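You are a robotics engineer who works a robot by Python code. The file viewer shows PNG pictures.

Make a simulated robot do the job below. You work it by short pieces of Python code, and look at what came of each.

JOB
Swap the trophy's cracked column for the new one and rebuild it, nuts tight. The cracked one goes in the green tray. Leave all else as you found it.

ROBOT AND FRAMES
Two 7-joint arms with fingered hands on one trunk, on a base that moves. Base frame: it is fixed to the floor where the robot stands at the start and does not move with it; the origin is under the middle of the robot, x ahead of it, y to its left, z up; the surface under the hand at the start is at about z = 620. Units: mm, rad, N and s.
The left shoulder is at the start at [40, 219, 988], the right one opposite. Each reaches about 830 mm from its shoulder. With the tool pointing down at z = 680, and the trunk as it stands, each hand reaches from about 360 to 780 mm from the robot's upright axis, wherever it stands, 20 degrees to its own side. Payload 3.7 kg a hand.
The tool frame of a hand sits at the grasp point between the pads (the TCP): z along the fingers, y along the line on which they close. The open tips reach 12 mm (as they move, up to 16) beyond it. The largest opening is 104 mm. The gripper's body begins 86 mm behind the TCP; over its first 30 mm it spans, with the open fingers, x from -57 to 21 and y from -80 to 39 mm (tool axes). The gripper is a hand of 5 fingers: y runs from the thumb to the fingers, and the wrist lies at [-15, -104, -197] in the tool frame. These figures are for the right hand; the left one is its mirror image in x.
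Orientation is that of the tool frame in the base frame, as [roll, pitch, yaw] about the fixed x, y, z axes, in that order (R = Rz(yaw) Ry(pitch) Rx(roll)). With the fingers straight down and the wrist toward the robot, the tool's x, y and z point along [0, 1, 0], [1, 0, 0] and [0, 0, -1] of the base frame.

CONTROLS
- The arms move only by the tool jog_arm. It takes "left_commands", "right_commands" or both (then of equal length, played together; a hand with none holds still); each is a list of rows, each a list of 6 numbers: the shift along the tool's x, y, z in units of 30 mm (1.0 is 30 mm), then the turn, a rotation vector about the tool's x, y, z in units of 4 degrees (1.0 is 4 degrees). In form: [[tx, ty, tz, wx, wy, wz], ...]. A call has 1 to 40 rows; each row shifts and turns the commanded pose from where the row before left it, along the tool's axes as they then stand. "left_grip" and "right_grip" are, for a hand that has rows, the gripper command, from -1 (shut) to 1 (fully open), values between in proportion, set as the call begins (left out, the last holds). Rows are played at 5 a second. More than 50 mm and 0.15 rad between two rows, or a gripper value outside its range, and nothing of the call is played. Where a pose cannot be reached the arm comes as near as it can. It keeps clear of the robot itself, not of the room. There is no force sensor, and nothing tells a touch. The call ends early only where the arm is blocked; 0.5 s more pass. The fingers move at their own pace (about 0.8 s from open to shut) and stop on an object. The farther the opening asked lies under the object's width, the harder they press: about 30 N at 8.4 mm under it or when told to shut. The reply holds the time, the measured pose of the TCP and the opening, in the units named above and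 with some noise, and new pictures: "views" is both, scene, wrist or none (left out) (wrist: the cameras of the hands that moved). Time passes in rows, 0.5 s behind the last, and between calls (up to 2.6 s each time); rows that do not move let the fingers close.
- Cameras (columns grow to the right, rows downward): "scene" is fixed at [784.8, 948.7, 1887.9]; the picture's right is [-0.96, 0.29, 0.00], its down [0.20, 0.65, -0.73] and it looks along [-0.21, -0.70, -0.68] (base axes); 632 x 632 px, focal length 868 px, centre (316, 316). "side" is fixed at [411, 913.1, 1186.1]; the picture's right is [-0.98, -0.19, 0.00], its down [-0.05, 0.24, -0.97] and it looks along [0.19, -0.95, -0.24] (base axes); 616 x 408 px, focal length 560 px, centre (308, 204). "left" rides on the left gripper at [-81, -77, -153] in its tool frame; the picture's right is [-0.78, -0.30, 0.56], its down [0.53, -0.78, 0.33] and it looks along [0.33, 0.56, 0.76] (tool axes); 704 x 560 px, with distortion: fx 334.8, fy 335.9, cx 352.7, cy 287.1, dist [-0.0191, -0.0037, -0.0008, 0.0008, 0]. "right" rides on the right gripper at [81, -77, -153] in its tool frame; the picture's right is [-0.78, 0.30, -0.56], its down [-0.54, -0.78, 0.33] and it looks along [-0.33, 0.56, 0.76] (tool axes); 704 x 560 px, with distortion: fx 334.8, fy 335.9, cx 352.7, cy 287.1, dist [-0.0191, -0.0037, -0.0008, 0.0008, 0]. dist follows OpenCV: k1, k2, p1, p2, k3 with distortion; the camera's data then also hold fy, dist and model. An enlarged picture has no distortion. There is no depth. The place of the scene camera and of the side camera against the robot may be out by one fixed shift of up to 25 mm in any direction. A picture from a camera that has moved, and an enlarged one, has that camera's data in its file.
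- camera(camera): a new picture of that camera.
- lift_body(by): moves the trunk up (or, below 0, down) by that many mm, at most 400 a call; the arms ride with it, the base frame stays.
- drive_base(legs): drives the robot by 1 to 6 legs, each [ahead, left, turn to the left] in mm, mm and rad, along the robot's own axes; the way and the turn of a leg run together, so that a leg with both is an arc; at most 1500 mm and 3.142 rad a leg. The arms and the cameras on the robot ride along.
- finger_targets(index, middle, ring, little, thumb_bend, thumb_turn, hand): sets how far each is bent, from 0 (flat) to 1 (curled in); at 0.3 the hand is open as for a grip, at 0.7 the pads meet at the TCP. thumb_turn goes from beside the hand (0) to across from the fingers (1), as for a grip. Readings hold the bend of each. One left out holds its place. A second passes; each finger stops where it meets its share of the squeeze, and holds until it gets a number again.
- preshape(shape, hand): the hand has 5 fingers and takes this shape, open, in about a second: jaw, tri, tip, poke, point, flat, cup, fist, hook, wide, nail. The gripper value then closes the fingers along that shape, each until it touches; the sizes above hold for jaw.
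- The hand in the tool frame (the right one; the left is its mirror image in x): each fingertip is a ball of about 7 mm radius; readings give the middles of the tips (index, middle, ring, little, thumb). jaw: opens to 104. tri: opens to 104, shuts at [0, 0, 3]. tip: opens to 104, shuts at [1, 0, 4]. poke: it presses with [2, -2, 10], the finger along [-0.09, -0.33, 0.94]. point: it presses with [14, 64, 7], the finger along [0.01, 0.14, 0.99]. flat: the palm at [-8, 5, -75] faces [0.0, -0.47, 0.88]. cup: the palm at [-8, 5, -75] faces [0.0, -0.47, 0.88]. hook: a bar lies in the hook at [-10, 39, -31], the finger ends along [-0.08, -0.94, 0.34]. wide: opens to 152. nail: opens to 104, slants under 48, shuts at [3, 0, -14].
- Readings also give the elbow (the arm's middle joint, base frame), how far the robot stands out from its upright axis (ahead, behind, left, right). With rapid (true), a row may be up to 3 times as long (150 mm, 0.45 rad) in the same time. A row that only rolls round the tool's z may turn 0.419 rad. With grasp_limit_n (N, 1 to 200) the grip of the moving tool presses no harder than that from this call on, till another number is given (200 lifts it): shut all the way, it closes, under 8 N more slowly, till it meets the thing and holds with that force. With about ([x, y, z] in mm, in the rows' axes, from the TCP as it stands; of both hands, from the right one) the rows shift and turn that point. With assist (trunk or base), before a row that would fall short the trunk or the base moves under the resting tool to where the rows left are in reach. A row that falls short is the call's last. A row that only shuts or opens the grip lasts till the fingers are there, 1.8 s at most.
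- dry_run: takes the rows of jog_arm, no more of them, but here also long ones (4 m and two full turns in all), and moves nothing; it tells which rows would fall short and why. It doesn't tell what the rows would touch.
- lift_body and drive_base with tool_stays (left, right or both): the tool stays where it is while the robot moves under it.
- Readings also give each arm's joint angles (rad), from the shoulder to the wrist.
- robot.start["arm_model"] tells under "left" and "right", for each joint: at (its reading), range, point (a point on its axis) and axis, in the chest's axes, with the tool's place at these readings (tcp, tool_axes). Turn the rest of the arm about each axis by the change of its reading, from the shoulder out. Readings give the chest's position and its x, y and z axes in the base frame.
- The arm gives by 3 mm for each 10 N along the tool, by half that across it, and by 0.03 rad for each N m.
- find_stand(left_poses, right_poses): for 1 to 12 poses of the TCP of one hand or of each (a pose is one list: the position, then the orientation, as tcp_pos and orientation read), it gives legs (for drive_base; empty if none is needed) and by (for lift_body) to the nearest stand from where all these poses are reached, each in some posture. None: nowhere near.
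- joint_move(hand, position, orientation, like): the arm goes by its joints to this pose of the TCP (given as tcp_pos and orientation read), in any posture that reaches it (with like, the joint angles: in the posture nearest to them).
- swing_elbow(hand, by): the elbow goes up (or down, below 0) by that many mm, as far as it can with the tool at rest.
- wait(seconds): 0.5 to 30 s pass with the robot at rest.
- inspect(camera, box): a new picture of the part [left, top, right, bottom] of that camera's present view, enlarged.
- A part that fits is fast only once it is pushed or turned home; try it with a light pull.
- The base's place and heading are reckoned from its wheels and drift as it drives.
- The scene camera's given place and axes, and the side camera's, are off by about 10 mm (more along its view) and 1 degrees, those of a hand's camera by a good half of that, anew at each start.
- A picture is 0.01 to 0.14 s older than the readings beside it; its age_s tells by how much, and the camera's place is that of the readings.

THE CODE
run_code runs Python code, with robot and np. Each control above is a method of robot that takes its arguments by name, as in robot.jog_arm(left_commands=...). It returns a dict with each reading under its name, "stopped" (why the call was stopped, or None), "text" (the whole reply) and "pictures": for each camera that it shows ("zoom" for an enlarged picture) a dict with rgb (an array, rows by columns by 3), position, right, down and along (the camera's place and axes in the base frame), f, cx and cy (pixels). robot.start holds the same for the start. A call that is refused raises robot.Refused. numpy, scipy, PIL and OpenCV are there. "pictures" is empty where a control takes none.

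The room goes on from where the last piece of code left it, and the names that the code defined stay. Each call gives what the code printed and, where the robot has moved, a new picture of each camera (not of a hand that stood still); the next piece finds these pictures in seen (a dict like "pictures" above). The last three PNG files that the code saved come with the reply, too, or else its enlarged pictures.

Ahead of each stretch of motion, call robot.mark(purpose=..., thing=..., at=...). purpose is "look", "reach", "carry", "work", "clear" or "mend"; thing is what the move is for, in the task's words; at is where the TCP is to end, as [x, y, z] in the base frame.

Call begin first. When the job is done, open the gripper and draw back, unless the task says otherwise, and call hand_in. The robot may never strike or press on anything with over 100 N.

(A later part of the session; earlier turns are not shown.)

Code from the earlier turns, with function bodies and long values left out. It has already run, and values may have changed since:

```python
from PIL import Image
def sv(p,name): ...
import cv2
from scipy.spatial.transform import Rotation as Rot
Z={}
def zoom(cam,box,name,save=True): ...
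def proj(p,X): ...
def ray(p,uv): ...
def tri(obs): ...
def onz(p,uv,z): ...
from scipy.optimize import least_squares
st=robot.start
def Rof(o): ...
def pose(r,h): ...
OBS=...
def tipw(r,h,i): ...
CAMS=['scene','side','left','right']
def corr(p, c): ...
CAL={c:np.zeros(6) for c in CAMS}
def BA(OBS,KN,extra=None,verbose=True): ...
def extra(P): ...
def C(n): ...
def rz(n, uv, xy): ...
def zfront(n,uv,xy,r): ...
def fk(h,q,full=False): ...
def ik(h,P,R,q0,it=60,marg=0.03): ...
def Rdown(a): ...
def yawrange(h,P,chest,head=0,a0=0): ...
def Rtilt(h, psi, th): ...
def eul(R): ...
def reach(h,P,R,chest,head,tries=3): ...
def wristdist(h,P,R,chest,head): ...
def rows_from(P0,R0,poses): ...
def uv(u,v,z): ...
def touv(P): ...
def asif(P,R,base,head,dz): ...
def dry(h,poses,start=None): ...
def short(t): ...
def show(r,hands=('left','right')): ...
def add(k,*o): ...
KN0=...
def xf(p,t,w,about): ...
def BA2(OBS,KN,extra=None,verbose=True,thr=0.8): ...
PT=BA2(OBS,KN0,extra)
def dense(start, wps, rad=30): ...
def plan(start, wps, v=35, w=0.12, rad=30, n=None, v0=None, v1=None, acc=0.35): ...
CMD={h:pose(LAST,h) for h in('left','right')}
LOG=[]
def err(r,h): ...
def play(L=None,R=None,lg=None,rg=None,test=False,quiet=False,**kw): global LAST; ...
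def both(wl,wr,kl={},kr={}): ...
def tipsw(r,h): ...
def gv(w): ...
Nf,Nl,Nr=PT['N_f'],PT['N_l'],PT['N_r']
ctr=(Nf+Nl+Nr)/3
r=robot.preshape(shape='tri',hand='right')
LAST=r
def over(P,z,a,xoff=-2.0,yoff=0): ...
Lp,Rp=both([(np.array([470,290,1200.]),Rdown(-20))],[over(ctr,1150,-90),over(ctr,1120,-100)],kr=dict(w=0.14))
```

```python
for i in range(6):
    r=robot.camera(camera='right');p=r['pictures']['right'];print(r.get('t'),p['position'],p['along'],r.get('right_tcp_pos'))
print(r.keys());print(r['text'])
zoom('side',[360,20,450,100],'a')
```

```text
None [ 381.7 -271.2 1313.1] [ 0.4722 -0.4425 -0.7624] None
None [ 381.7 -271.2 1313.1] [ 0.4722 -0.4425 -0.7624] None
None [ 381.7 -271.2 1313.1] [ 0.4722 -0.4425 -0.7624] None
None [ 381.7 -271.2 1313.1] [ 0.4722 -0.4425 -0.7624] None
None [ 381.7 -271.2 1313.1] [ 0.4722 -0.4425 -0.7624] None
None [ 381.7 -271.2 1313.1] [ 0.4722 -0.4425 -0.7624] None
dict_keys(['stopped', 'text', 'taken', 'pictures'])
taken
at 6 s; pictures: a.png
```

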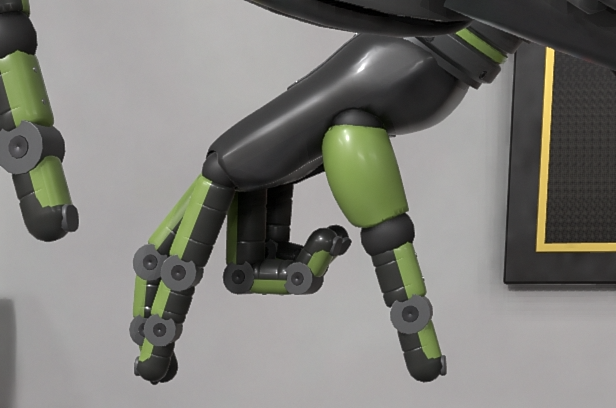

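```python
def campose(h):
    p=robot.camera(camera=h)['pictures'][h];A=np.stack([p['right'],p['down'],p['along']],1).astype(float);U,_,Vt=np.linalg.svd(A);return np.array(p['position']),U@Vt
def camrel(r,h):
    c,A=campose(h);P,R=pose(r,h);return np.round(R.T@(c-P),1),np.round(R.T@A,4)
print(camrel(LAST,'right'));print(camrel(LAST,'left'))
robot.mark(purpose='reach',thing='trophy cup',at=[530,-194,1066])
def over(P,z,a,xoff=-0.5,yoff=0):
    R=Rdown(a);return (np.array([P[0],P[1],z])-R@np.array([xoff,yoff,0]),R)
Lp,Rp=both([(np.array([470,290,1200.]),Rdown(-20))],[over(ctr,1150,-90),over(ctr,1108,-100)],kr=dict(w=0.14))
r=play(Lp,Rp)
print(camrel(LAST,'right'));print(camrel(LAST,'left'))
show(r);print(r['chest position'])
```

```text
(array([  80.8,  -75.7, -151.8]), array([[-0.7747, -0.5365, -0.3348],
       [ 0.2961, -0.7755,  0.5576],
       [-0.5588,  0.3329,  0.7596]]))
(array([ -82.9,  -78.9, -153. ]), array([[-0.7765,  0.5335,  0.3353],
       [-0.2947, -0.7778,  0.5551],
       [ 0.5569,  0.3322,  0.7612]]))
left t 9.4 pos [469.2, 290.1, 1200.4] err [-0.8  0.1  0.4] [-0.07 -0.19  0.07] w 103.6 bend [0.3, 0.3, 0.3, 0.3, 0.3, 0.97]
right t 9.4 pos [530.9, -193.8, 1109.3] err [0.1 0.7 1.3] [-0.13  0.14 -0.2 ] w 102.1 bend [0.31, 0.3, 0.95, 0.96, 0.3, 0.97]
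(array([  82.1,  -74.9, -151.9]), array([[-0.7754, -0.5359, -0.334 ],
       [ 0.2973, -0.7765,  0.5556],
       [-0.5571,  0.3315,  0.7614]]))
(array([ -81.1,  -77.1, -152.6]), array([[-0.7751,  0.5353,  0.3357],
       [-0.295 , -0.7764,  0.557 ],
       [ 0.5588,  0.3327,  0.7597]]))
t 9.4
left [469.2, 290.1, 1200.4] [179.8   0.   70.1] w 103.6 bend [0.3, 0.3, 0.3, 0.3, 0.3, 0.97] q [1.866, 1.337, -1.075, 2.075, -1.508, 1.689, -2.522]
right [530.9, -193.8, 1109.3] [ 1.799e+02  1.000e-01 -1.020e+01] w 102.1 bend [0.31, 0.3, 0.95, 0.96, 0.3, 0.97] q [2.032, 0.161, -1.957, 1.159, -1.48, 1.976, -0.798]
[30.2, 57.9, 1183.4]
at 9 s; pictures: scene, right, left, side
```

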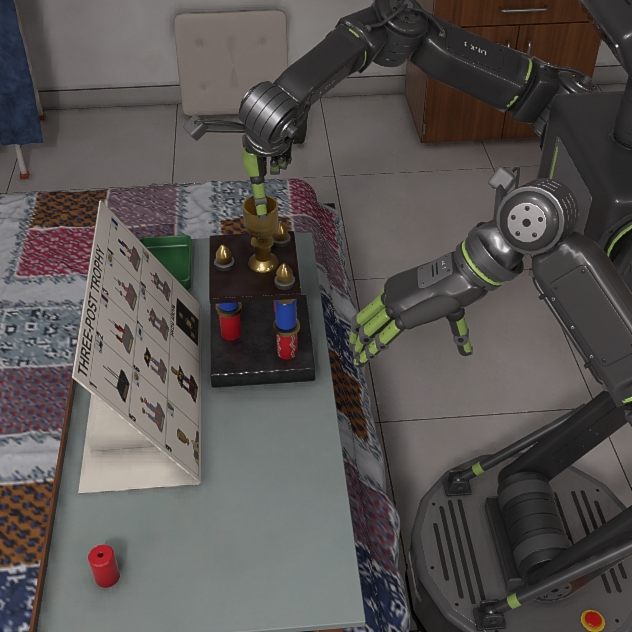

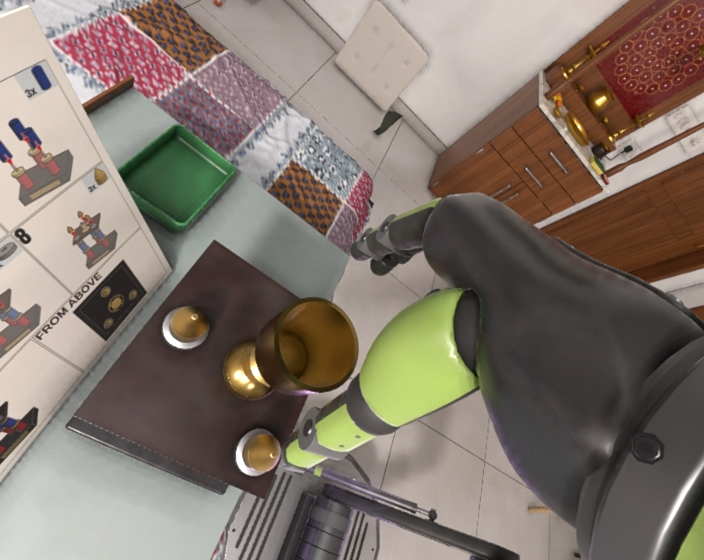

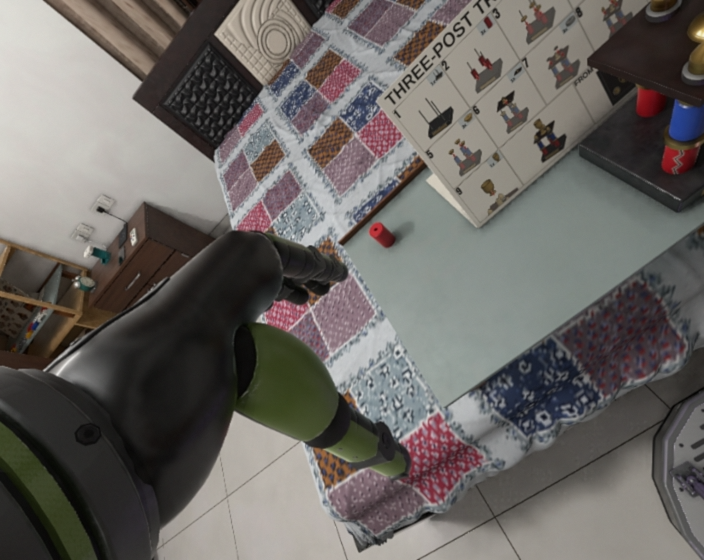

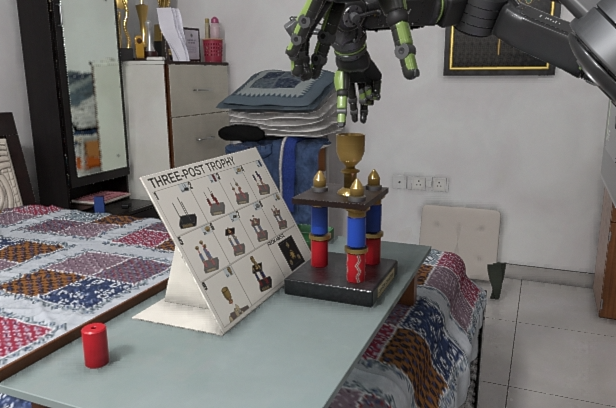

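```python
zoom('right',[50,220,380,510],'r5')['grp']='r_2'
zoom('left',[350,0,704,260],'l5')['grp']='l_2'
zoom('side',[305,70,405,170],'a')
```

```text
at 9 s; pictures: r5.png, l5.png, a.png
```

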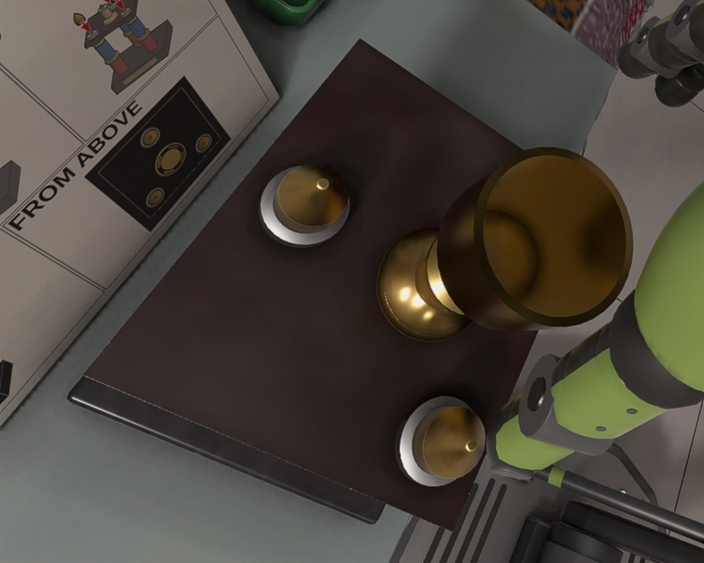

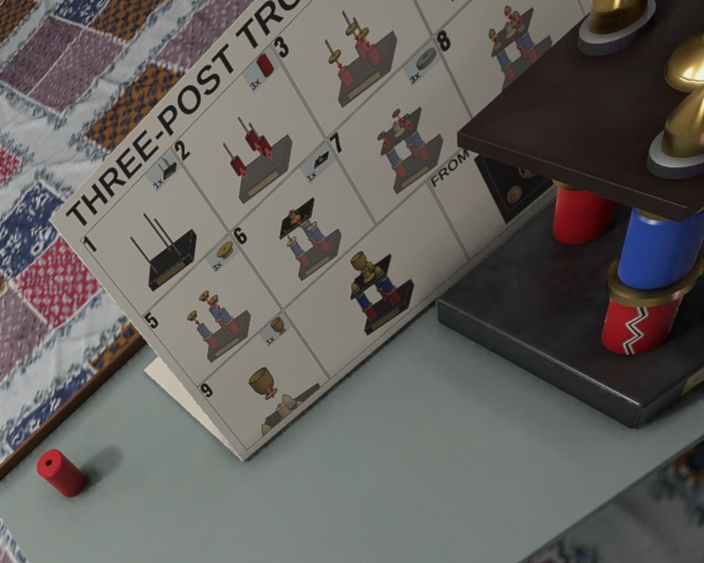

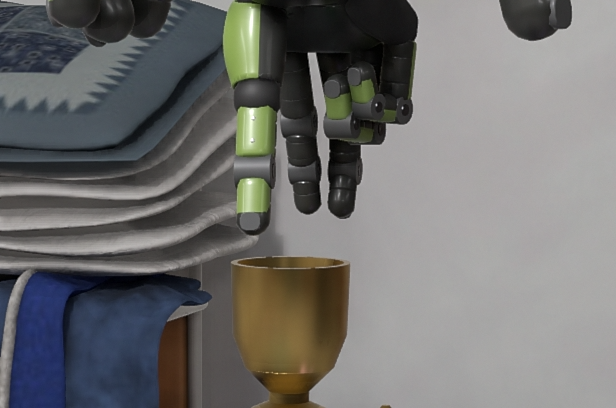

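```python
Z['s_h2']=Z['a']
add('P_fl',('r5',85,377),('l5',457,131));add('P_fr',('r5',360,39));add('P_nl',('r5',453,531),('l5',685,207))
add('N_f',('r5',322,184));add('N_l',('r5',470,446));add('new',('l5',50,462));add('foot',('l5',144,370))
AC={'right':np.array([[-0.7752,-0.5360,-0.3343],[0.2970,-0.7762,0.5562],[-0.5575,0.3319,0.7610]])}
AC['left']=AC['right'].copy();AC['left'][0,1:]*=-1;AC['left'][1:,0]*=-1
for h in AC:
    U,_,Vt=np.linalg.svd(AC[h]);AC[h]=U@Vt
OFF={'right':np.array([81.3,-76.8,-152.6]),'left':np.array([-81.3,-76.8,-152.6])}
def tcp(h):
    c,A=campose(h);R=A@AC[h].T;return c-R@OFF[h],R
print(tcp('right')[0],CMD['right'][0],tcp('left')[0],CMD['left'][0])
for h in CMD:print(np.degrees(Rot.from_matrix(tcp(h)[1]@CMD[h][1].T).as_rotvec()))
P,R=tcp('right');ft=np.array(LAST['right_fingertips'])@R.T+P
KN0+=[(ft[4],[('s_h2',254,218)],1.0,False),(ft[0],[('s_h2',307,200)],1.0,False),(ft[1],[('s_h2',341,205)],1.0,False)]
PT=BA2(OBS,KN0,extra)
Nf,Nl,Nr=PT['N_f'],PT['N_l'],PT['N_r'];ctr=(Nf+Nl+Nr)/3;print(ctr)
```

```text
[ 531.37273591 -195.7234771  1108.48612827] [ 530.75158087 -194.45383111 1108.        ] [ 469.1500287   290.54628223 1200.58302907] [ 470.  290. 1200.]
[-0.05338852 -0.302604    0.14758406]
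[-0.08978253  0.11610657 -0.20251531]
P_nl l5 [0.9 0.2]
P_nr r3 [-1.2  1.1]
P_fr r4 [ 1.2 -2. ]
S_tl s_sheet [1.  0.2]
S_tl c_sheet [-2.2 -2.5]
S_tl l1 [-0.8  4.2]
S_tr s_sheet [-0.   1.4]
S_tr r_all [ 0.1 -1.2]
S_bl s_new [1.  0.4]
S_bl c_new [-0.7 -1. ]
S_bl l4 [-2.7  1.9]
S_bl l3 [-2.1  0.4]
S_br r3 [1.  0.3]
S_br r4 [0.5 1.3]
foot l5 [-0.4 -0.8]
new l5 [-1.2 -0.1]
T_nr r4 [ 0.5 -0.7]
kn s_top [1.6 0.1]
kn c_low [ 0.2 -0.9]
kn l_all [-1.2 -0.9]
kn s_top [-0.   0.7]
kn c_top [-1.4  0.7]
kn r_all [ 2.2 -3.9]
kn s_h [ 1.7 -1.7]
kn c_h [ 0.5 -0.9]
kn l4 [-1.1  0.2]
kn s_h [ 1.6 -0.8]
kn c_h [ 1.3 -0.9]
kn l4 [-0.1  2.1]
kn s_h [ 0.2 -1. ]
kn r4 [-0.8  1.4]
kn s_h2 [-0.3  1.3]
kn s_h2 [0.8 0.6]
kn s_h2 [-1.  -0.1]
scene [  4.9 -19.1   9.6] [ 0.29 -0.1   0.33]
side [ 6.2 -9.9 -3.4] [1.09 0.15 0.41]
left [-3.5 -3.8 -8.2] [0.07 0.05 0.39]
right [6.3 7.6 5.1] [-0.7  -0.12 -0.37]
odo [-0.3218  0.3242 -0.0024]
l_1 [0.2 0.1 0.2] [-0.4 -0.8  0.4]
l_2 [-0.5  0.  -0. ] [ 0.5  0.6 -1. ]
old_left [ 0.2 -0.  -0.1] [0.  0.1 0.3]
old_right [ 0.3 -0.  -0.1] [ 0.1 -0.  -0. ]
r_1 [-0.4  0.2 -0. ] [ 0.2  0.3 -0. ]
r_2 [-0.3 -0.1  0. ] [0.  0.4 0.1]
P_fl [ 637.7 -131.9  961.5]
P_nl [ 491.6 -100.7  961.5]
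P_nr [ 456.7 -266.5  961.4]
P_fr [ 602.6 -297.4  961.4]
N_f [ 595.2 -209.4 1003.7]
N_r [ 486.5 -244.3 1003.7]
N_l [ 510.3 -132.6 1003.7]
S_tl [ 858.4   47.2 1028. ]
S_tr [ 774.8 -364.2 1028.1]
S_bl [712.6  75.8 767.6]
S_br [ 628.3 -332.7  767.9]
foot [900.4  38.7 766.6]
new [874.5 199.4 823.3]
T_nr [ 354.4 -502.5  764.2]
[ 530.68466563 -195.41677573 1003.67605119]
at 9 s; pictures: none, as the robot has not moved
```

```python
def rep(h):
    P,R=tcp(h);print('  cam-tcp',np.round(P,1),'err',np.round(P-CMD[h][0],1),np.round(np.degrees(Rot.from_matrix(R@CMD[h][1].T).as_rotvec()),2))
    return P,R
def go(h,wps,g=None,test=False,lim=None,**k):
    ps=plan(CMD[h],wps,**k);kw={}
    if lim is not None:kw['grasp_limit_n']=lim
    a={'L':ps,'lg':g} if h=='left' else {'R':ps,'rg':g}
    ok=play(test=True,**a) if test else None
    if test=='only' or (test and not ok):return None
    r=play(**a,**kw);rep(h);return r
def grip(h,g,lim=None,n=1):
    kw={}
    if lim is not None:kw['grasp_limit_n']=lim
    ps=[CMD[h]]*n;a={'L':ps,'lg':g} if h=='left' else {'R':ps,'rg':g}
    r=play(**a,**kw);rep(h);print('  tips',[r[h+'_fingertips'][i] for i in(0,1,4)]);return r
go('right',[over(ctr,1066,-100)],g=gv(80),v=20)
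r=grip('right',-1,lim=15)
zoom('side',[305,95,395,205],'cup0')
robot.mark(purpose='work',thing='trophy cup',at=[530,-195,1069])
go('right',[over(ctr,1069,-100)],v=2,v0=2,v1=2)
zoom('side',[305,95,395,205],'cup1')
```

```text
right t 10.7 pos [531.4, -194.9, 1065.6] err [ 0.2  0.6 -0.4] [-0.22  0.27 -0.2 ] w 77.4 bend [0.39, 0.39, 0.95, 0.96, 0.41, 0.99]
  cam-tcp [ 530.6 -194.4 1066.1] err [-0.6  1.1  0.1] [-0.25  0.25 -0.29]
right t 12.2 pos [531.4, -195.2, 1065.7] err [ 0.2  0.3 -0.3] [-0.11  0.25 -0.2 ] w 49.8 bend [0.51, 0.51, 0.96, 0.97, 0.5, 1.0]
  cam-tcp [ 530.6 -194.7 1066.3] err [-0.6  0.8  0.3] [-0.23  0.25 -0.31]
  tips [[8.7, 31.6, 4.5], [-8.6, 32.6, 4.0], [0.0, -32.9, 2.5]]
right t 13.0 pos [531.2, -194.2, 1067.5] err [ 0.   1.3 -1.5] [-0.1   0.31 -0.26] w 47.8 bend [0.52, 0.52, 1.0, 1.0, 0.53, 1.0]
  cam-tcp [ 531.2 -196.3 1067.7] err [-0.  -0.8 -1.3] [ 0.02  0.28 -0.26]
at 13 s; pictures: scene, right, side, cup0.png, cup1.png
```

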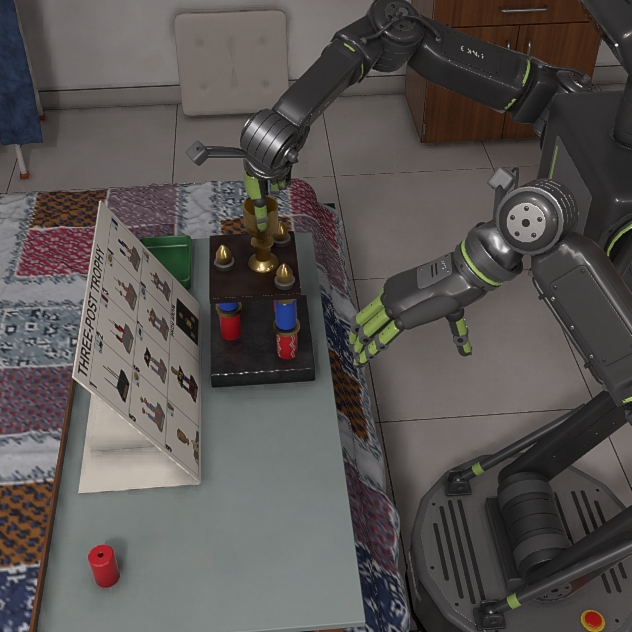

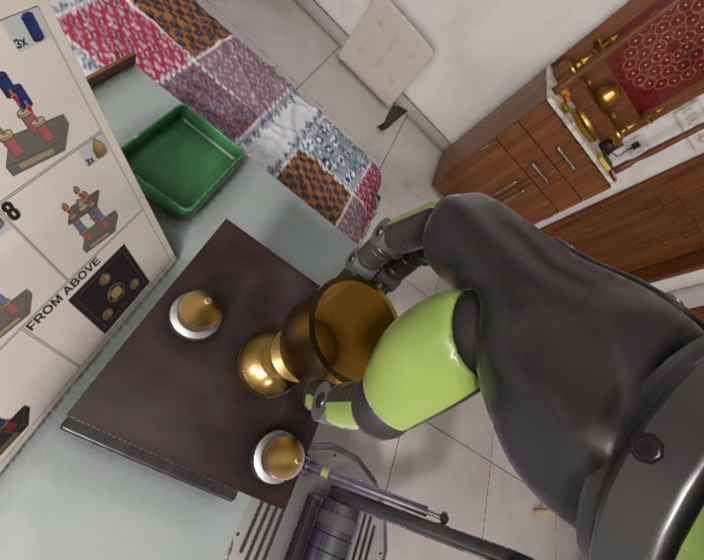

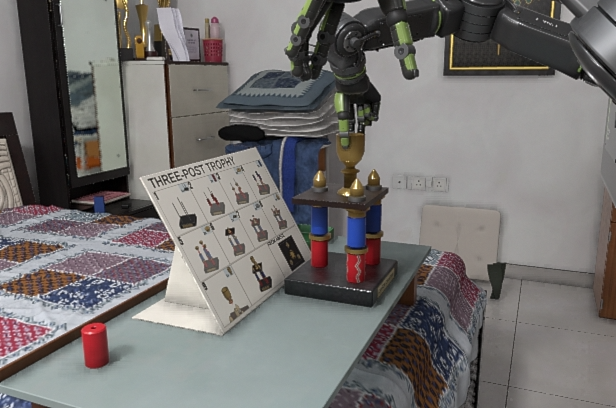

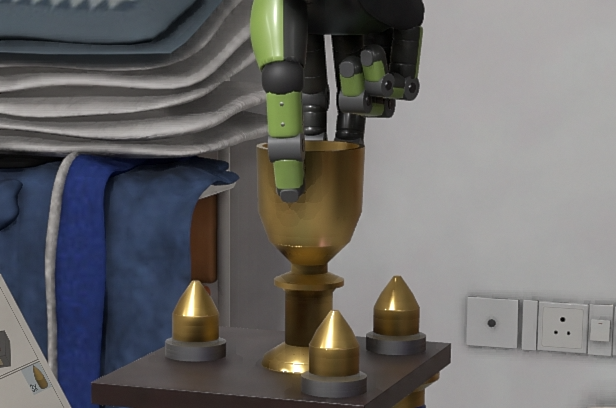

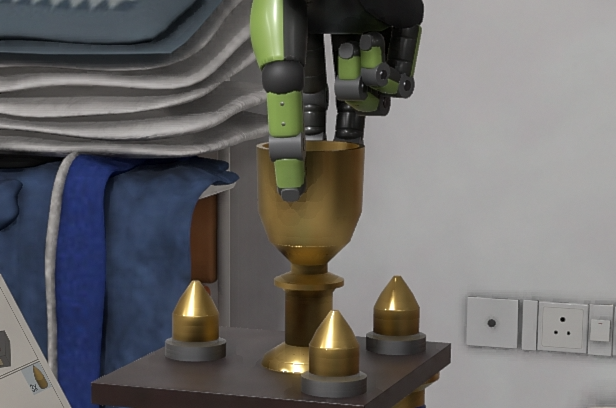

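```python
def gray(p): return cv2.cvtColor(p['rgb'],cv2.COLOR_RGB2GRAY).astype(np.float32)
def shift(pa,pb,box,m=14):
    # shift (px) of the patch box of pa in pb
    a=gray(pa);b=gray(pb);l,t,r_,bt=box;T=a[t:bt,l:r_];l0,t0=max(l-m,0),max(t-m,0)
    S=cv2.matchTemplate(b[t0:bt+m,l0:r_+m],T,cv2.TM_CCOEFF_NORMED);_,mx,_,(x,y)=cv2.minMaxLoc(S)
    def sub(v): 
        d=v[0]-2*v[1]+v[2];return 0.5*(v[0]-v[2])/d if d<0 else 0
    dx=sub(S[y,x-1:x+2]) if 0<x<S.shape[1]-1 else 0;dy=sub(S[y-1:y+2,x]) if 0<y<S.shape[0]-1 else 0
    return round(float(x+dx+l0-l),1),round(float(y+dy+t0-t),1),round(mx,2)
def basecheck():
    p=zoom('side',[275,185,410,315],'_b',save=False);q=zoom('scene',[200,280,330,400],'_c',save=False)
    print('  base shift px: side',shift(Z['s_ref2'],p,(112,285,160,355)),shift(Z['s_ref2'],p,(380,320,425,392)),'scene',shift(Z['c_ref2'],q,(35,490,100,570)),shift(Z['c_ref2'],q,(510,470,580,545)))
def turn(h,P,z0,z1,a0,a1,step=14,g=None,lim=None,xoff=-0.5,yoff=0,test=False):
    n=int(np.ceil(abs(a1-a0)/step))+1;t=np.linspace(0,1,n+1)[1:]
    wgt=np.ones(n);wgt[0]=wgt[-1]=0.5;t=np.cumsum(wgt)/wgt.sum()
    ps=[over(P,z0+(z1-z0)*k,a0+(a1-a0)*k,xoff,yoff) for k in t];kw={}
    if lim is not None:kw['grasp_limit_n']=lim
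    if test:return play(R=ps,test=True)
    r=play(R=ps,rg=g,**kw);rep(h);print('  tips',[r[h+'_fingertips'][i] for i in(0,1,4)]);return r
basecheck()
turn('right',ctr,1067.5,1067.5,-100,20,step=8,test=True)
r=turn('right',ctr,1067.5,1067.5,-100,-76,step=8)
basecheck();zoom('side',[305,95,395,205],'cup2');print(shift(Z['cup0'],Z['cup2'],(268,245,350,295)))
```

```text
base shift px: side (-0.0, 0.0, 1.0) (0.0, 0.0, 1.0) scene (0.0, 0.0, 1.0) (0.0, -0.0, 1.0)
dry [16] every row is in reach
right t 14.3 pos [526.8, -195.3, 1067.1] err [-4.4 -0.  -0.4] [-0.1   0.57 -1.57] w 46.6 bend [0.52, 0.54, 1.0, 1.0, 0.53, 0.97]
  cam-tcp [ 528.1 -197.3 1066.3] err [-3.1 -2.  -1.2] [-0.19  0.36 -1.57]
  tips [[6.6, 31.1, 4.6], [-10.4, 27.5, 4.0], [5.9, -32.4, 3.1]]
  base shift px: side (-0.0, 0.0, 1.0) (0.0, 0.0, 1.0) scene (-0.0, 0.0, 1.0) (-0.0, -0.0, 1.0)
(-0.1, -0.0, 0.99)
at 14 s; pictures: scene, right, side, cup2.png
```

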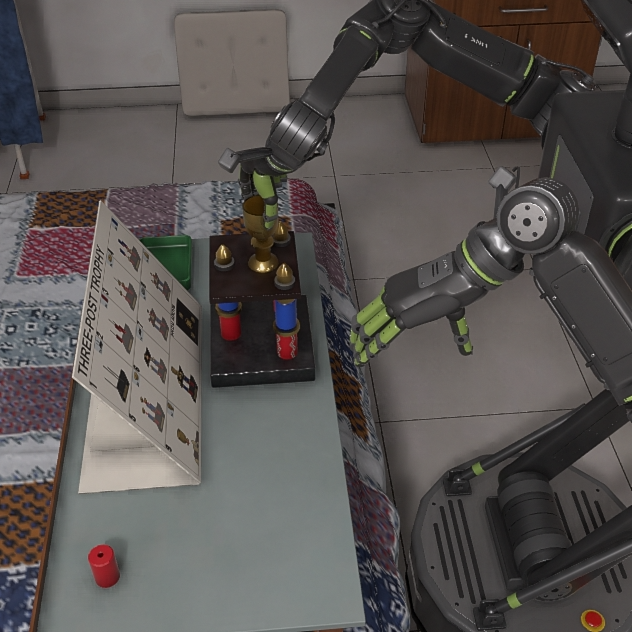

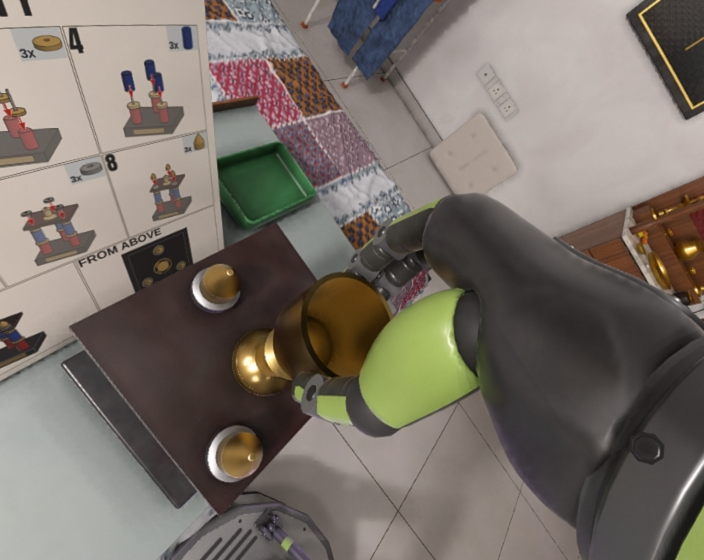

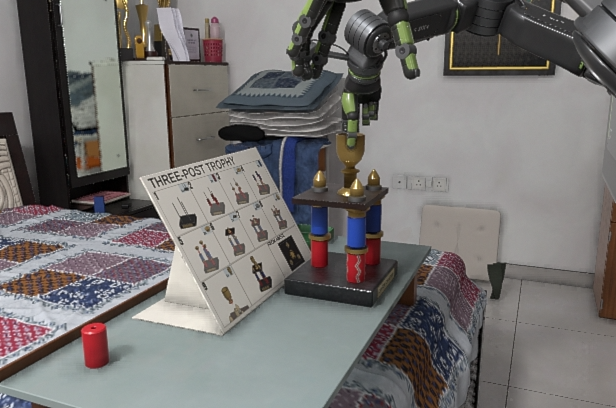

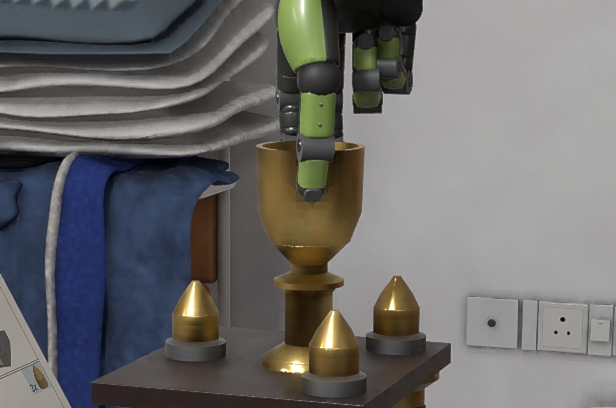

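```python
zoom('right',[225,260,405,410],'a')
zoom('scene',[232,185,300,280],'b')
im=np.concatenate([cv2.resize(Z[k]['rgb'][225:305,250:370],None,fx=4,fy=4,interpolation=cv2.INTER_CUBIC) for k in('cup0','cup1','cup2')],0);Image.fromarray(im).save('c.png')
```

```text
at 14 s; pictures: a.png, b.png, c.png
```

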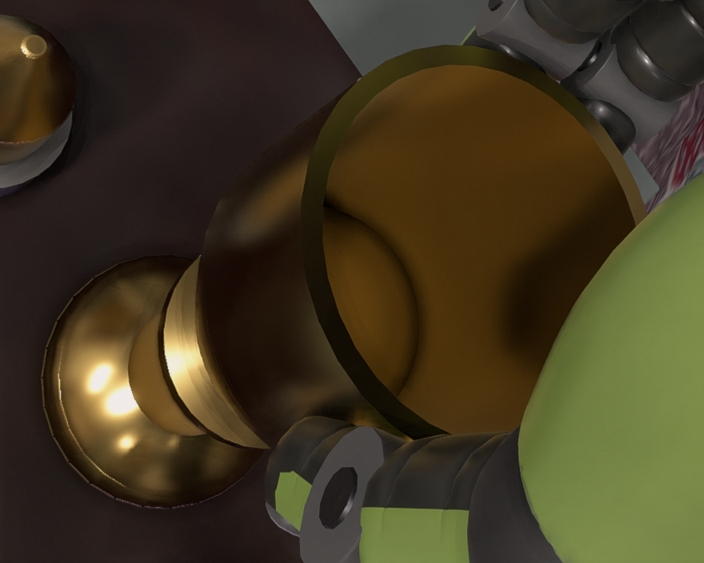

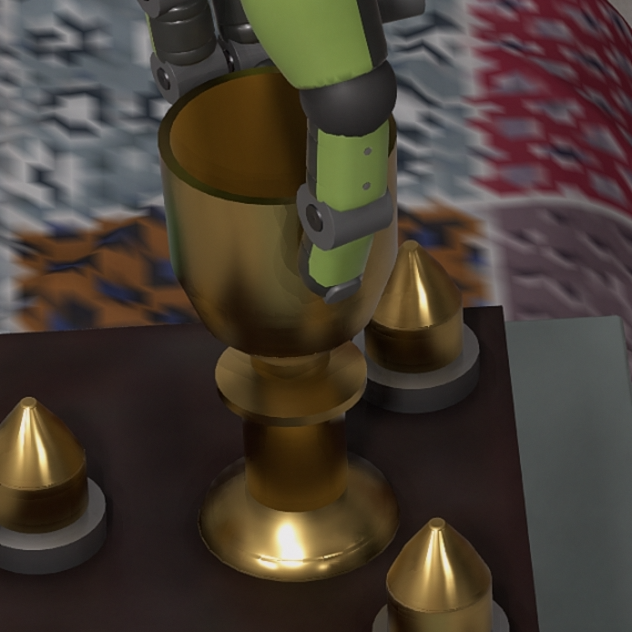

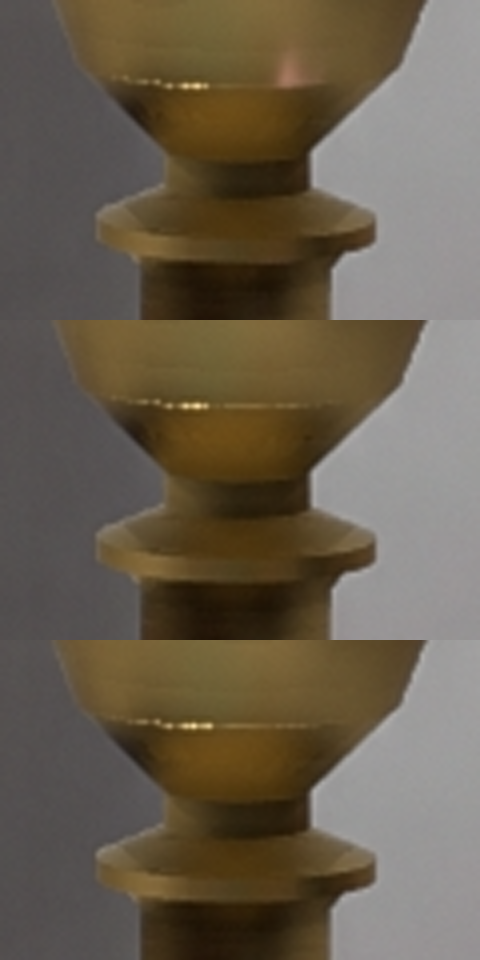

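```python
zoom('right',[5,180,120,272],'a')
zoom('right',[115,140,230,232],'b')
zoom('left',[440,150,530,225],'c')
```

```text
at 14 s; pictures: a.png, b.png, c.png
```

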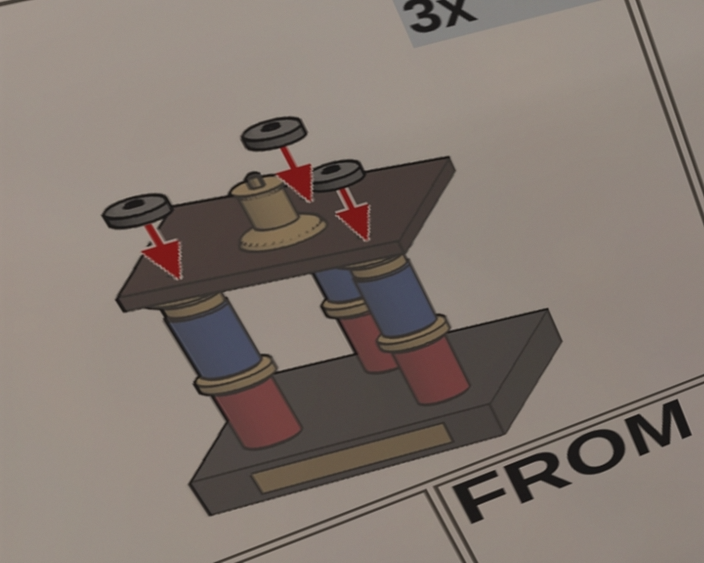

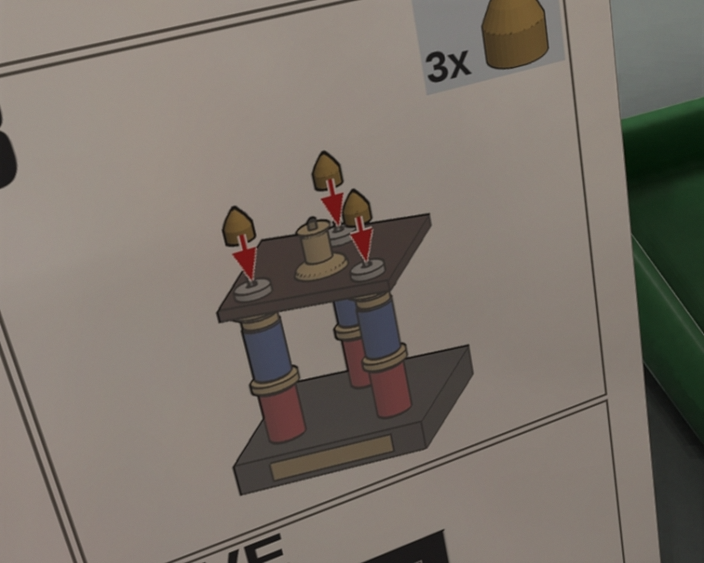

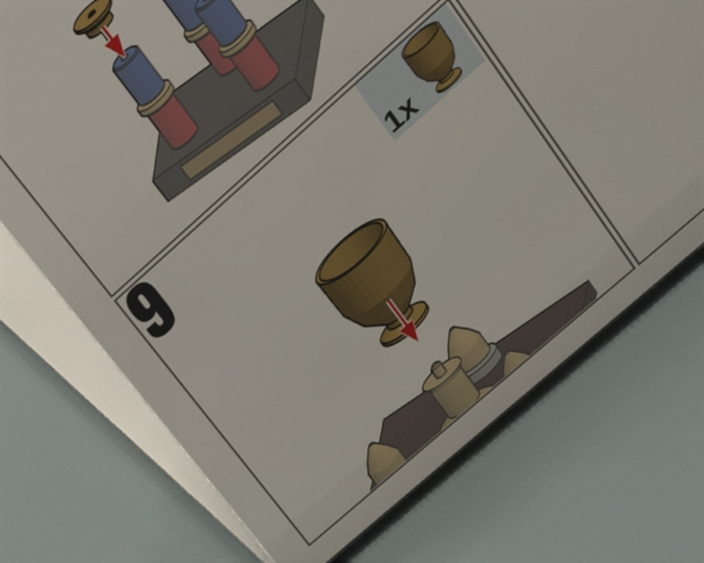

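```python
zoom('right',[265,255,405,395],'rim0',save=False)
r=grip('right',-1,lim=30)
r=turn('right',ctr,1067,1067,-76,-56,step=7)
basecheck();zoom('side',[305,95,395,205],'cup3');print(shift(Z['cup0'],Z['cup3'],(268,245,350,295)))
zoom('right',[265,255,405,395],'rim1')
```

```text
right t 15.0 pos [528.3, -196.2, 1068.1] err [-2.9 -0.9  0.6] [-0.11  0.33 -1.68] w 42.0 bend [0.52, 0.54, 1.0, 1.0, 0.55, 0.99]
  cam-tcp [ 527.7 -195.5 1067.5] err [-3.5 -0.3 -0. ] [-0.21  0.41 -1.74]
  tips [[8.2, 30.9, 3.6], [-9.5, 28.4, 4.0], [2.2, -32.3, 3.7]]
right t 16.1 pos [527.6, -199.1, 1067.2] err [-3.5 -4.   0.2] [-0.15  0.18 -3.29] w 41.2 bend [0.51, 0.55, 1.0, 1.0, 0.55, 0.98]
  cam-tcp [ 527.2 -200.4 1066.9] err [-3.9 -5.3 -0.1] [-0.1   0.2  -3.41]
  tips [[7.2, 31.3, 3.8], [-10.8, 27.1, 4.7], [7.0, -31.8, 2.8]]
  base shift px: side (-0.4, 0.1, 0.99) (0.9, -1.0, 0.96) scene (-0.4, 1.0, 0.99) (-1.0, -4.0, 1.0)
(-2.4, -0.4, 0.98)
at 16 s; pictures: scene, right, side, cup3.png, rim1.png
```

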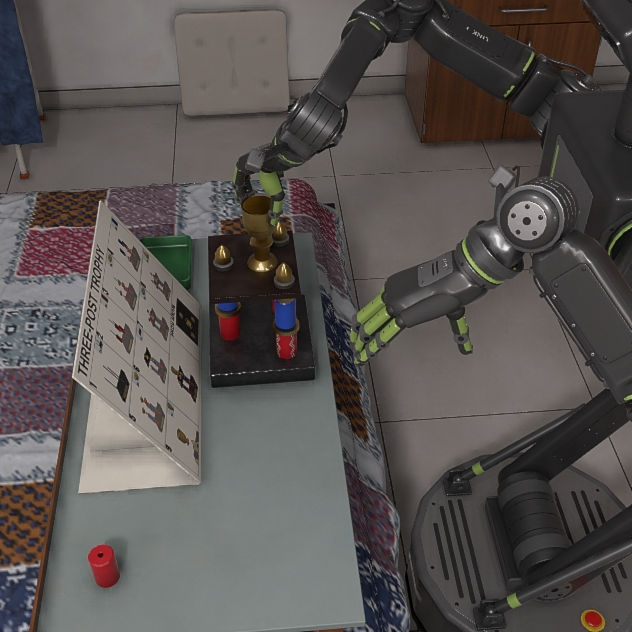

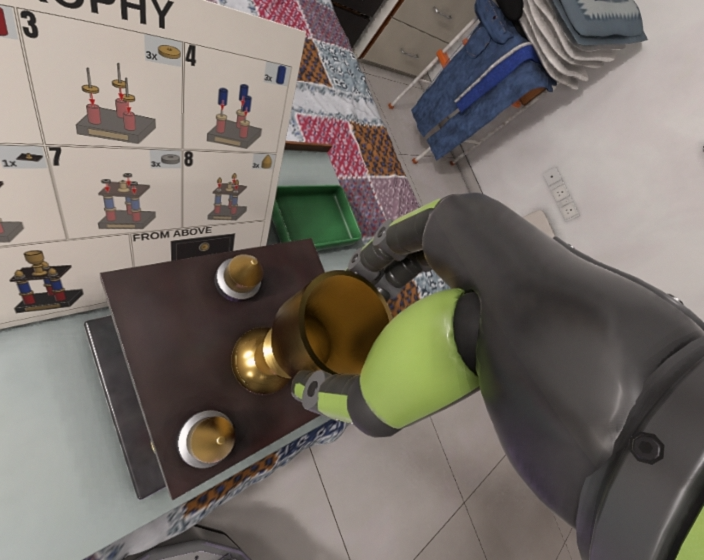

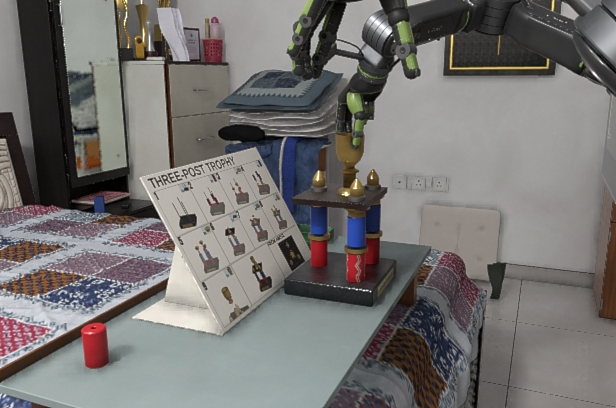

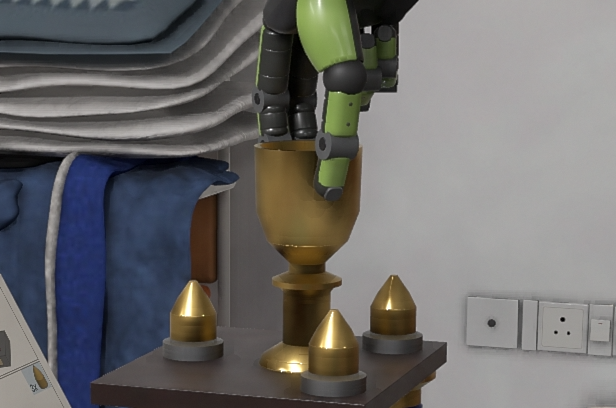

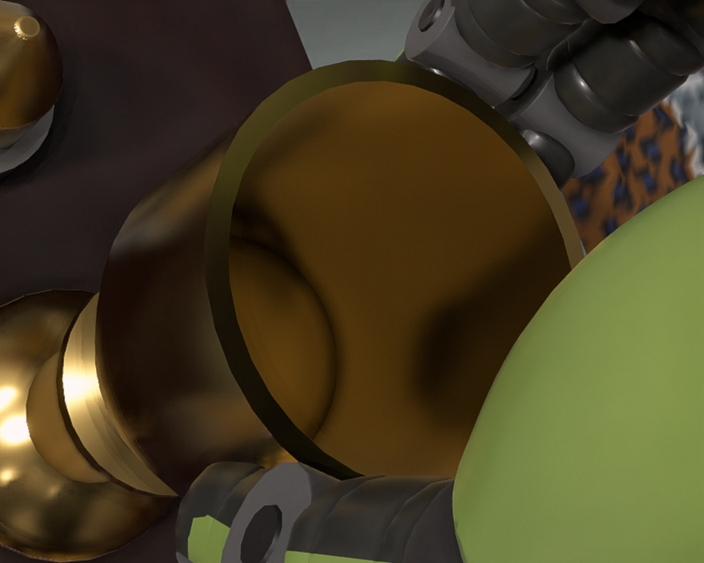

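```python
r=turn('right',ctr,1067,1067,-56,-70,step=7)
basecheck();zoom('side',[305,95,395,205],'cup4',save=False);print(shift(Z['cup0'],Z['cup4'],(268,245,350,295)))
r=go('right',[over(ctr,1072,-70)],v=2,v0=2,v1=2)
print([r['right_fingertips'][i] for i in(0,1,4)])
basecheck();zoom('side',[305,95,395,205],'cup5');print(shift(Z['cup0'],Z['cup5'],(268,245,350,295)),shift(Z['cup0'],Z['cup5'],(160,275,235,365)))
```

```text
right t 17.2 pos [531.7, -197.1, 1067.1] err [ 0.5 -1.9  0.1] [-0.46 -0.35 -1.09] w 40.1 bend [0.52, 0.52, 1.0, 1.0, 0.55, 1.0]
  cam-tcp [ 532.  -196.2 1066.8] err [ 0.8 -0.9 -0.2] [-0.44 -0.31 -1.2 ]
  tips [[9.7, 30.1, 3.8], [-8.1, 30.6, 4.2], [-5.9, -31.6, 2.1]]
  base shift px: side (-0.6, 0.2, 0.99) (-0.1, -1.6, 0.94) scene (-0.6, 0.9, 0.99) (-1.1, -4.9, 1.0)
(-3.0, -0.4, 0.98)
right t 18.3 pos [531.3, -194.8, 1072.7] err [0.1 0.4 0.7] [-0.26 -0.4  -0.18] w 40.2 bend [0.52, 0.52, 1.0, 1.0, 0.58, 1.0]
  cam-tcp [ 533.  -195.7 1072.7] err [ 1.8 -0.5  0.7] [-0.24 -0.48 -0.1 ]
[[10.8, 29.8, 4.2], [-6.8, 31.5, 3.9], [-5.9, -31.6, 2.1]]
  base shift px: side (-0.5, 0.2, 0.99) (-0.1, -1.6, 0.94) scene (-0.6, 0.9, 0.99) (-1.1, -4.9, 1.0)
(-2.5, -11.3, 0.89) (-3.2, -0.3, 0.98)
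at 18 s; pictures: scene, right, side, cup5.png
```

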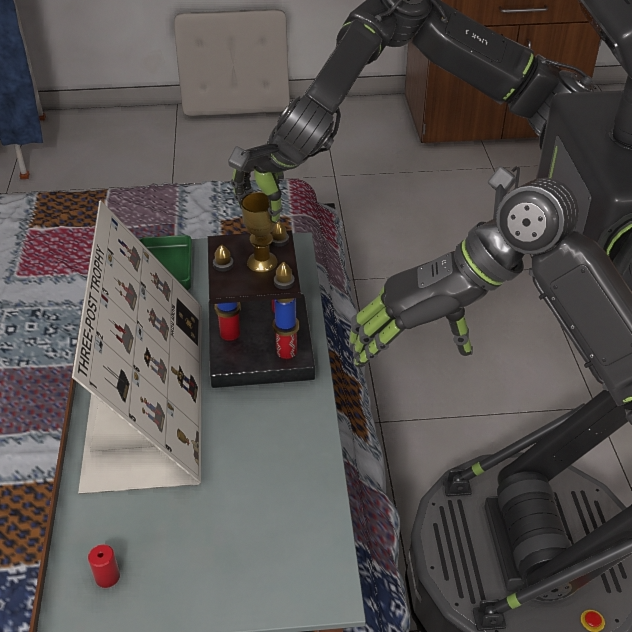

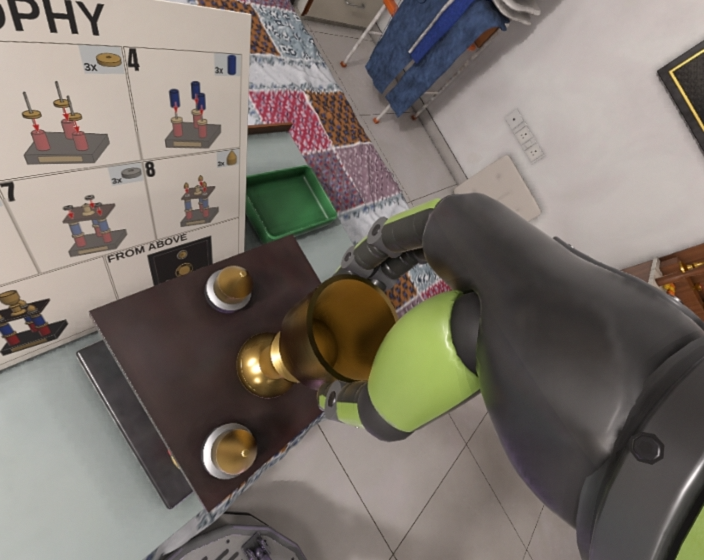

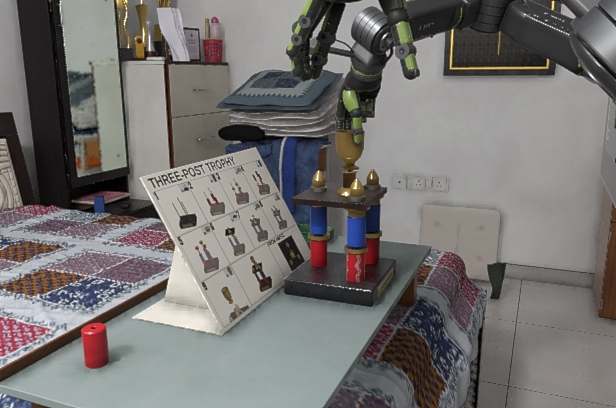

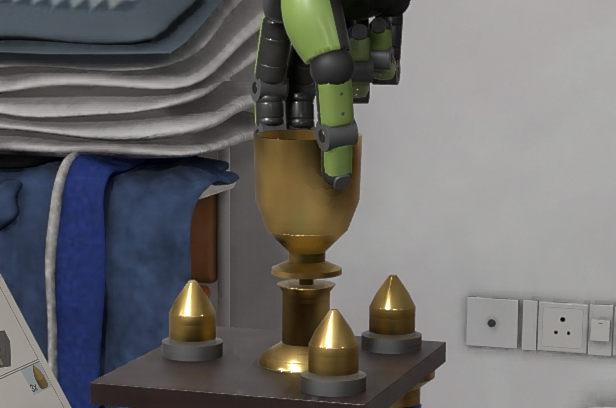

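```python
un=np.array([np.cos(np.radians(-11.8)),np.sin(np.radians(-11.8)),0]);vn=np.array([-un[1],un[0],0]);A0=-11.8
for k in PT: print(k,touv(PT[k]))
p=zoom('side',[325,160,385,200],'a')
for uvp in [(583,261),(527,335),(655,420),(690,338)]: print('tray',touv(onz(C('r3'),uvp,795)))
```

```text
P_fl [651.2   1.3 961.5]
P_nl [501.8   2.  961.5]
P_nr [ 501.5 -167.5  961.4]
P_fr [ 650.7 -167.9  961.4]
N_f [ 625.4  -83.2 1003.7]
N_r [ 526.2 -139.6 1003.7]
N_l [ 526.7  -25.4 1003.7]
S_tl [ 830.6  221.8 1028. ]
S_tr [ 832.9 -198.1 1028.1]
S_bl [682.  219.9 767.6]
S_br [ 683.1 -197.2  767.9]
foot [873.5 222.1 766.6]
new [815.3 374.  823.3]
T_nr [ 449.7 -419.4  764.2]
tray [ 809.  -258.2  795. ]
tray [ 705.6 -248.3  795. ]
tray [ 700.7 -393.1  795. ]
tray [ 805.9 -394.4  795. ]
at 18 s; pictures: a.png
```

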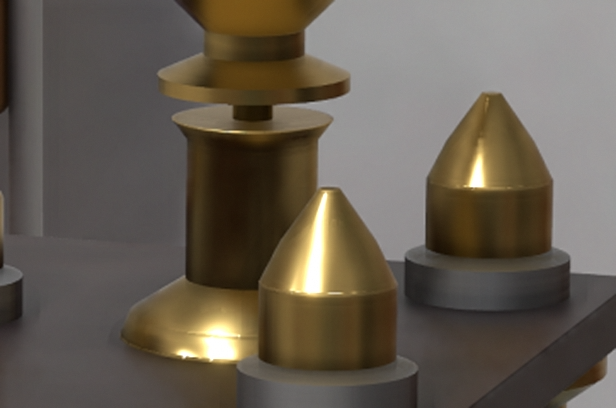

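```python
c2=ctr+[1.6,-0.6,0]
print('riser top',rz('a',(172,118),c2),rz('a',(334,118),c2),'foot bottom',rz('a',(159,89),c2),rz('a',(350,89),c2),'stud',rz('a',(233,116),c2),rz('a',(272,116),c2),'riser',rz('a',(187,200),c2),rz('a',(318,170),c2))
zfoot=np.mean([rz('a',(159,89),c2)[1],rz('a',(350,89),c2)[1]]);CUPH=1072.5-zfoot;print(CUPH)
ZT=764.0
CUP=uv(490,-232,0)
robot.mark(purpose='carry',thing='trophy cup',at=[float(CUP[0]),float(CUP[1]),ZT+CUPH])
wps=[over(ctr,1100,-70),over(uv(520,-190,0),1105,-35),over(uv(490,-262,0),1040,A0),over(CUP,ZT+CUPH+50,A0),over(CUP,ZT+CUPH+8,A0)]
go('right',wps,test='only',v=35,v0=5,v1=5,rad=[12,40,40,20])
```

```text
riser top (15.6, 1006.0) (16.2, 1006.2) foot bottom (18.2, 1011.8) (19.3, 1012.0) stud (3.6, 1006.4) (4.1, 1006.5) riser (12.5, 989.5) (13.2, 995.8)
60.60000000000002
dry [18] every row is in reach
at 18 s; pictures: scene, side
```

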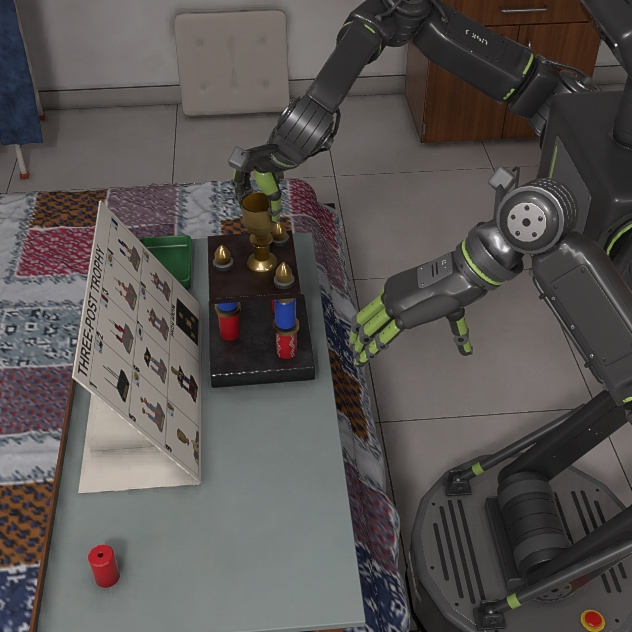

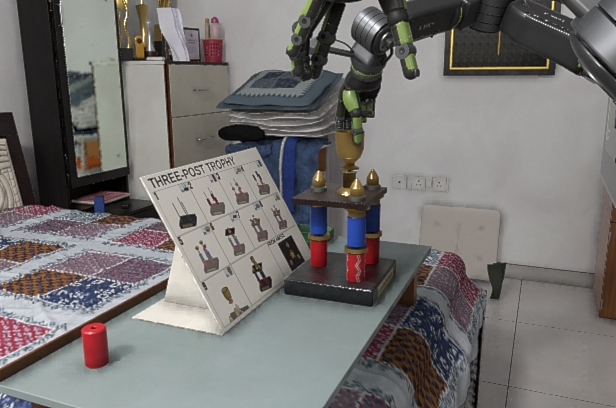

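```python
wps[-1]=over(CUP,ZT+CUPH+1,A0)
r=go('right',wps,v=35,v0=5,v1=2.5,rad=[12,40,40,20])
print([r['right_fingertips'][i] for i in(0,1,4)])
zoom('right',[180,250,440,460],'a');zoom('side',[330,190,450,290],'b')
```

```text
right t 22.9 pos [432.7, -327.4, 825.3] err [ 0.4 -0.6 -0.3] [ 0.04 -0.1  -0.22] w 40.3 bend [0.52, 0.53, 1.0, 1.0, 0.55, 1.0]
  cam-tcp [ 432.5 -326.3  824.7] err [ 0.2  0.5 -0.9] [ 0.02 -0.18 -0.28]
[[9.0, 30.3, 3.6], [-9.5, 29.2, 4.2], [2.0, -31.8, 3.8]]
at 23 s; pictures: scene, right, side, a.png, b.png
```

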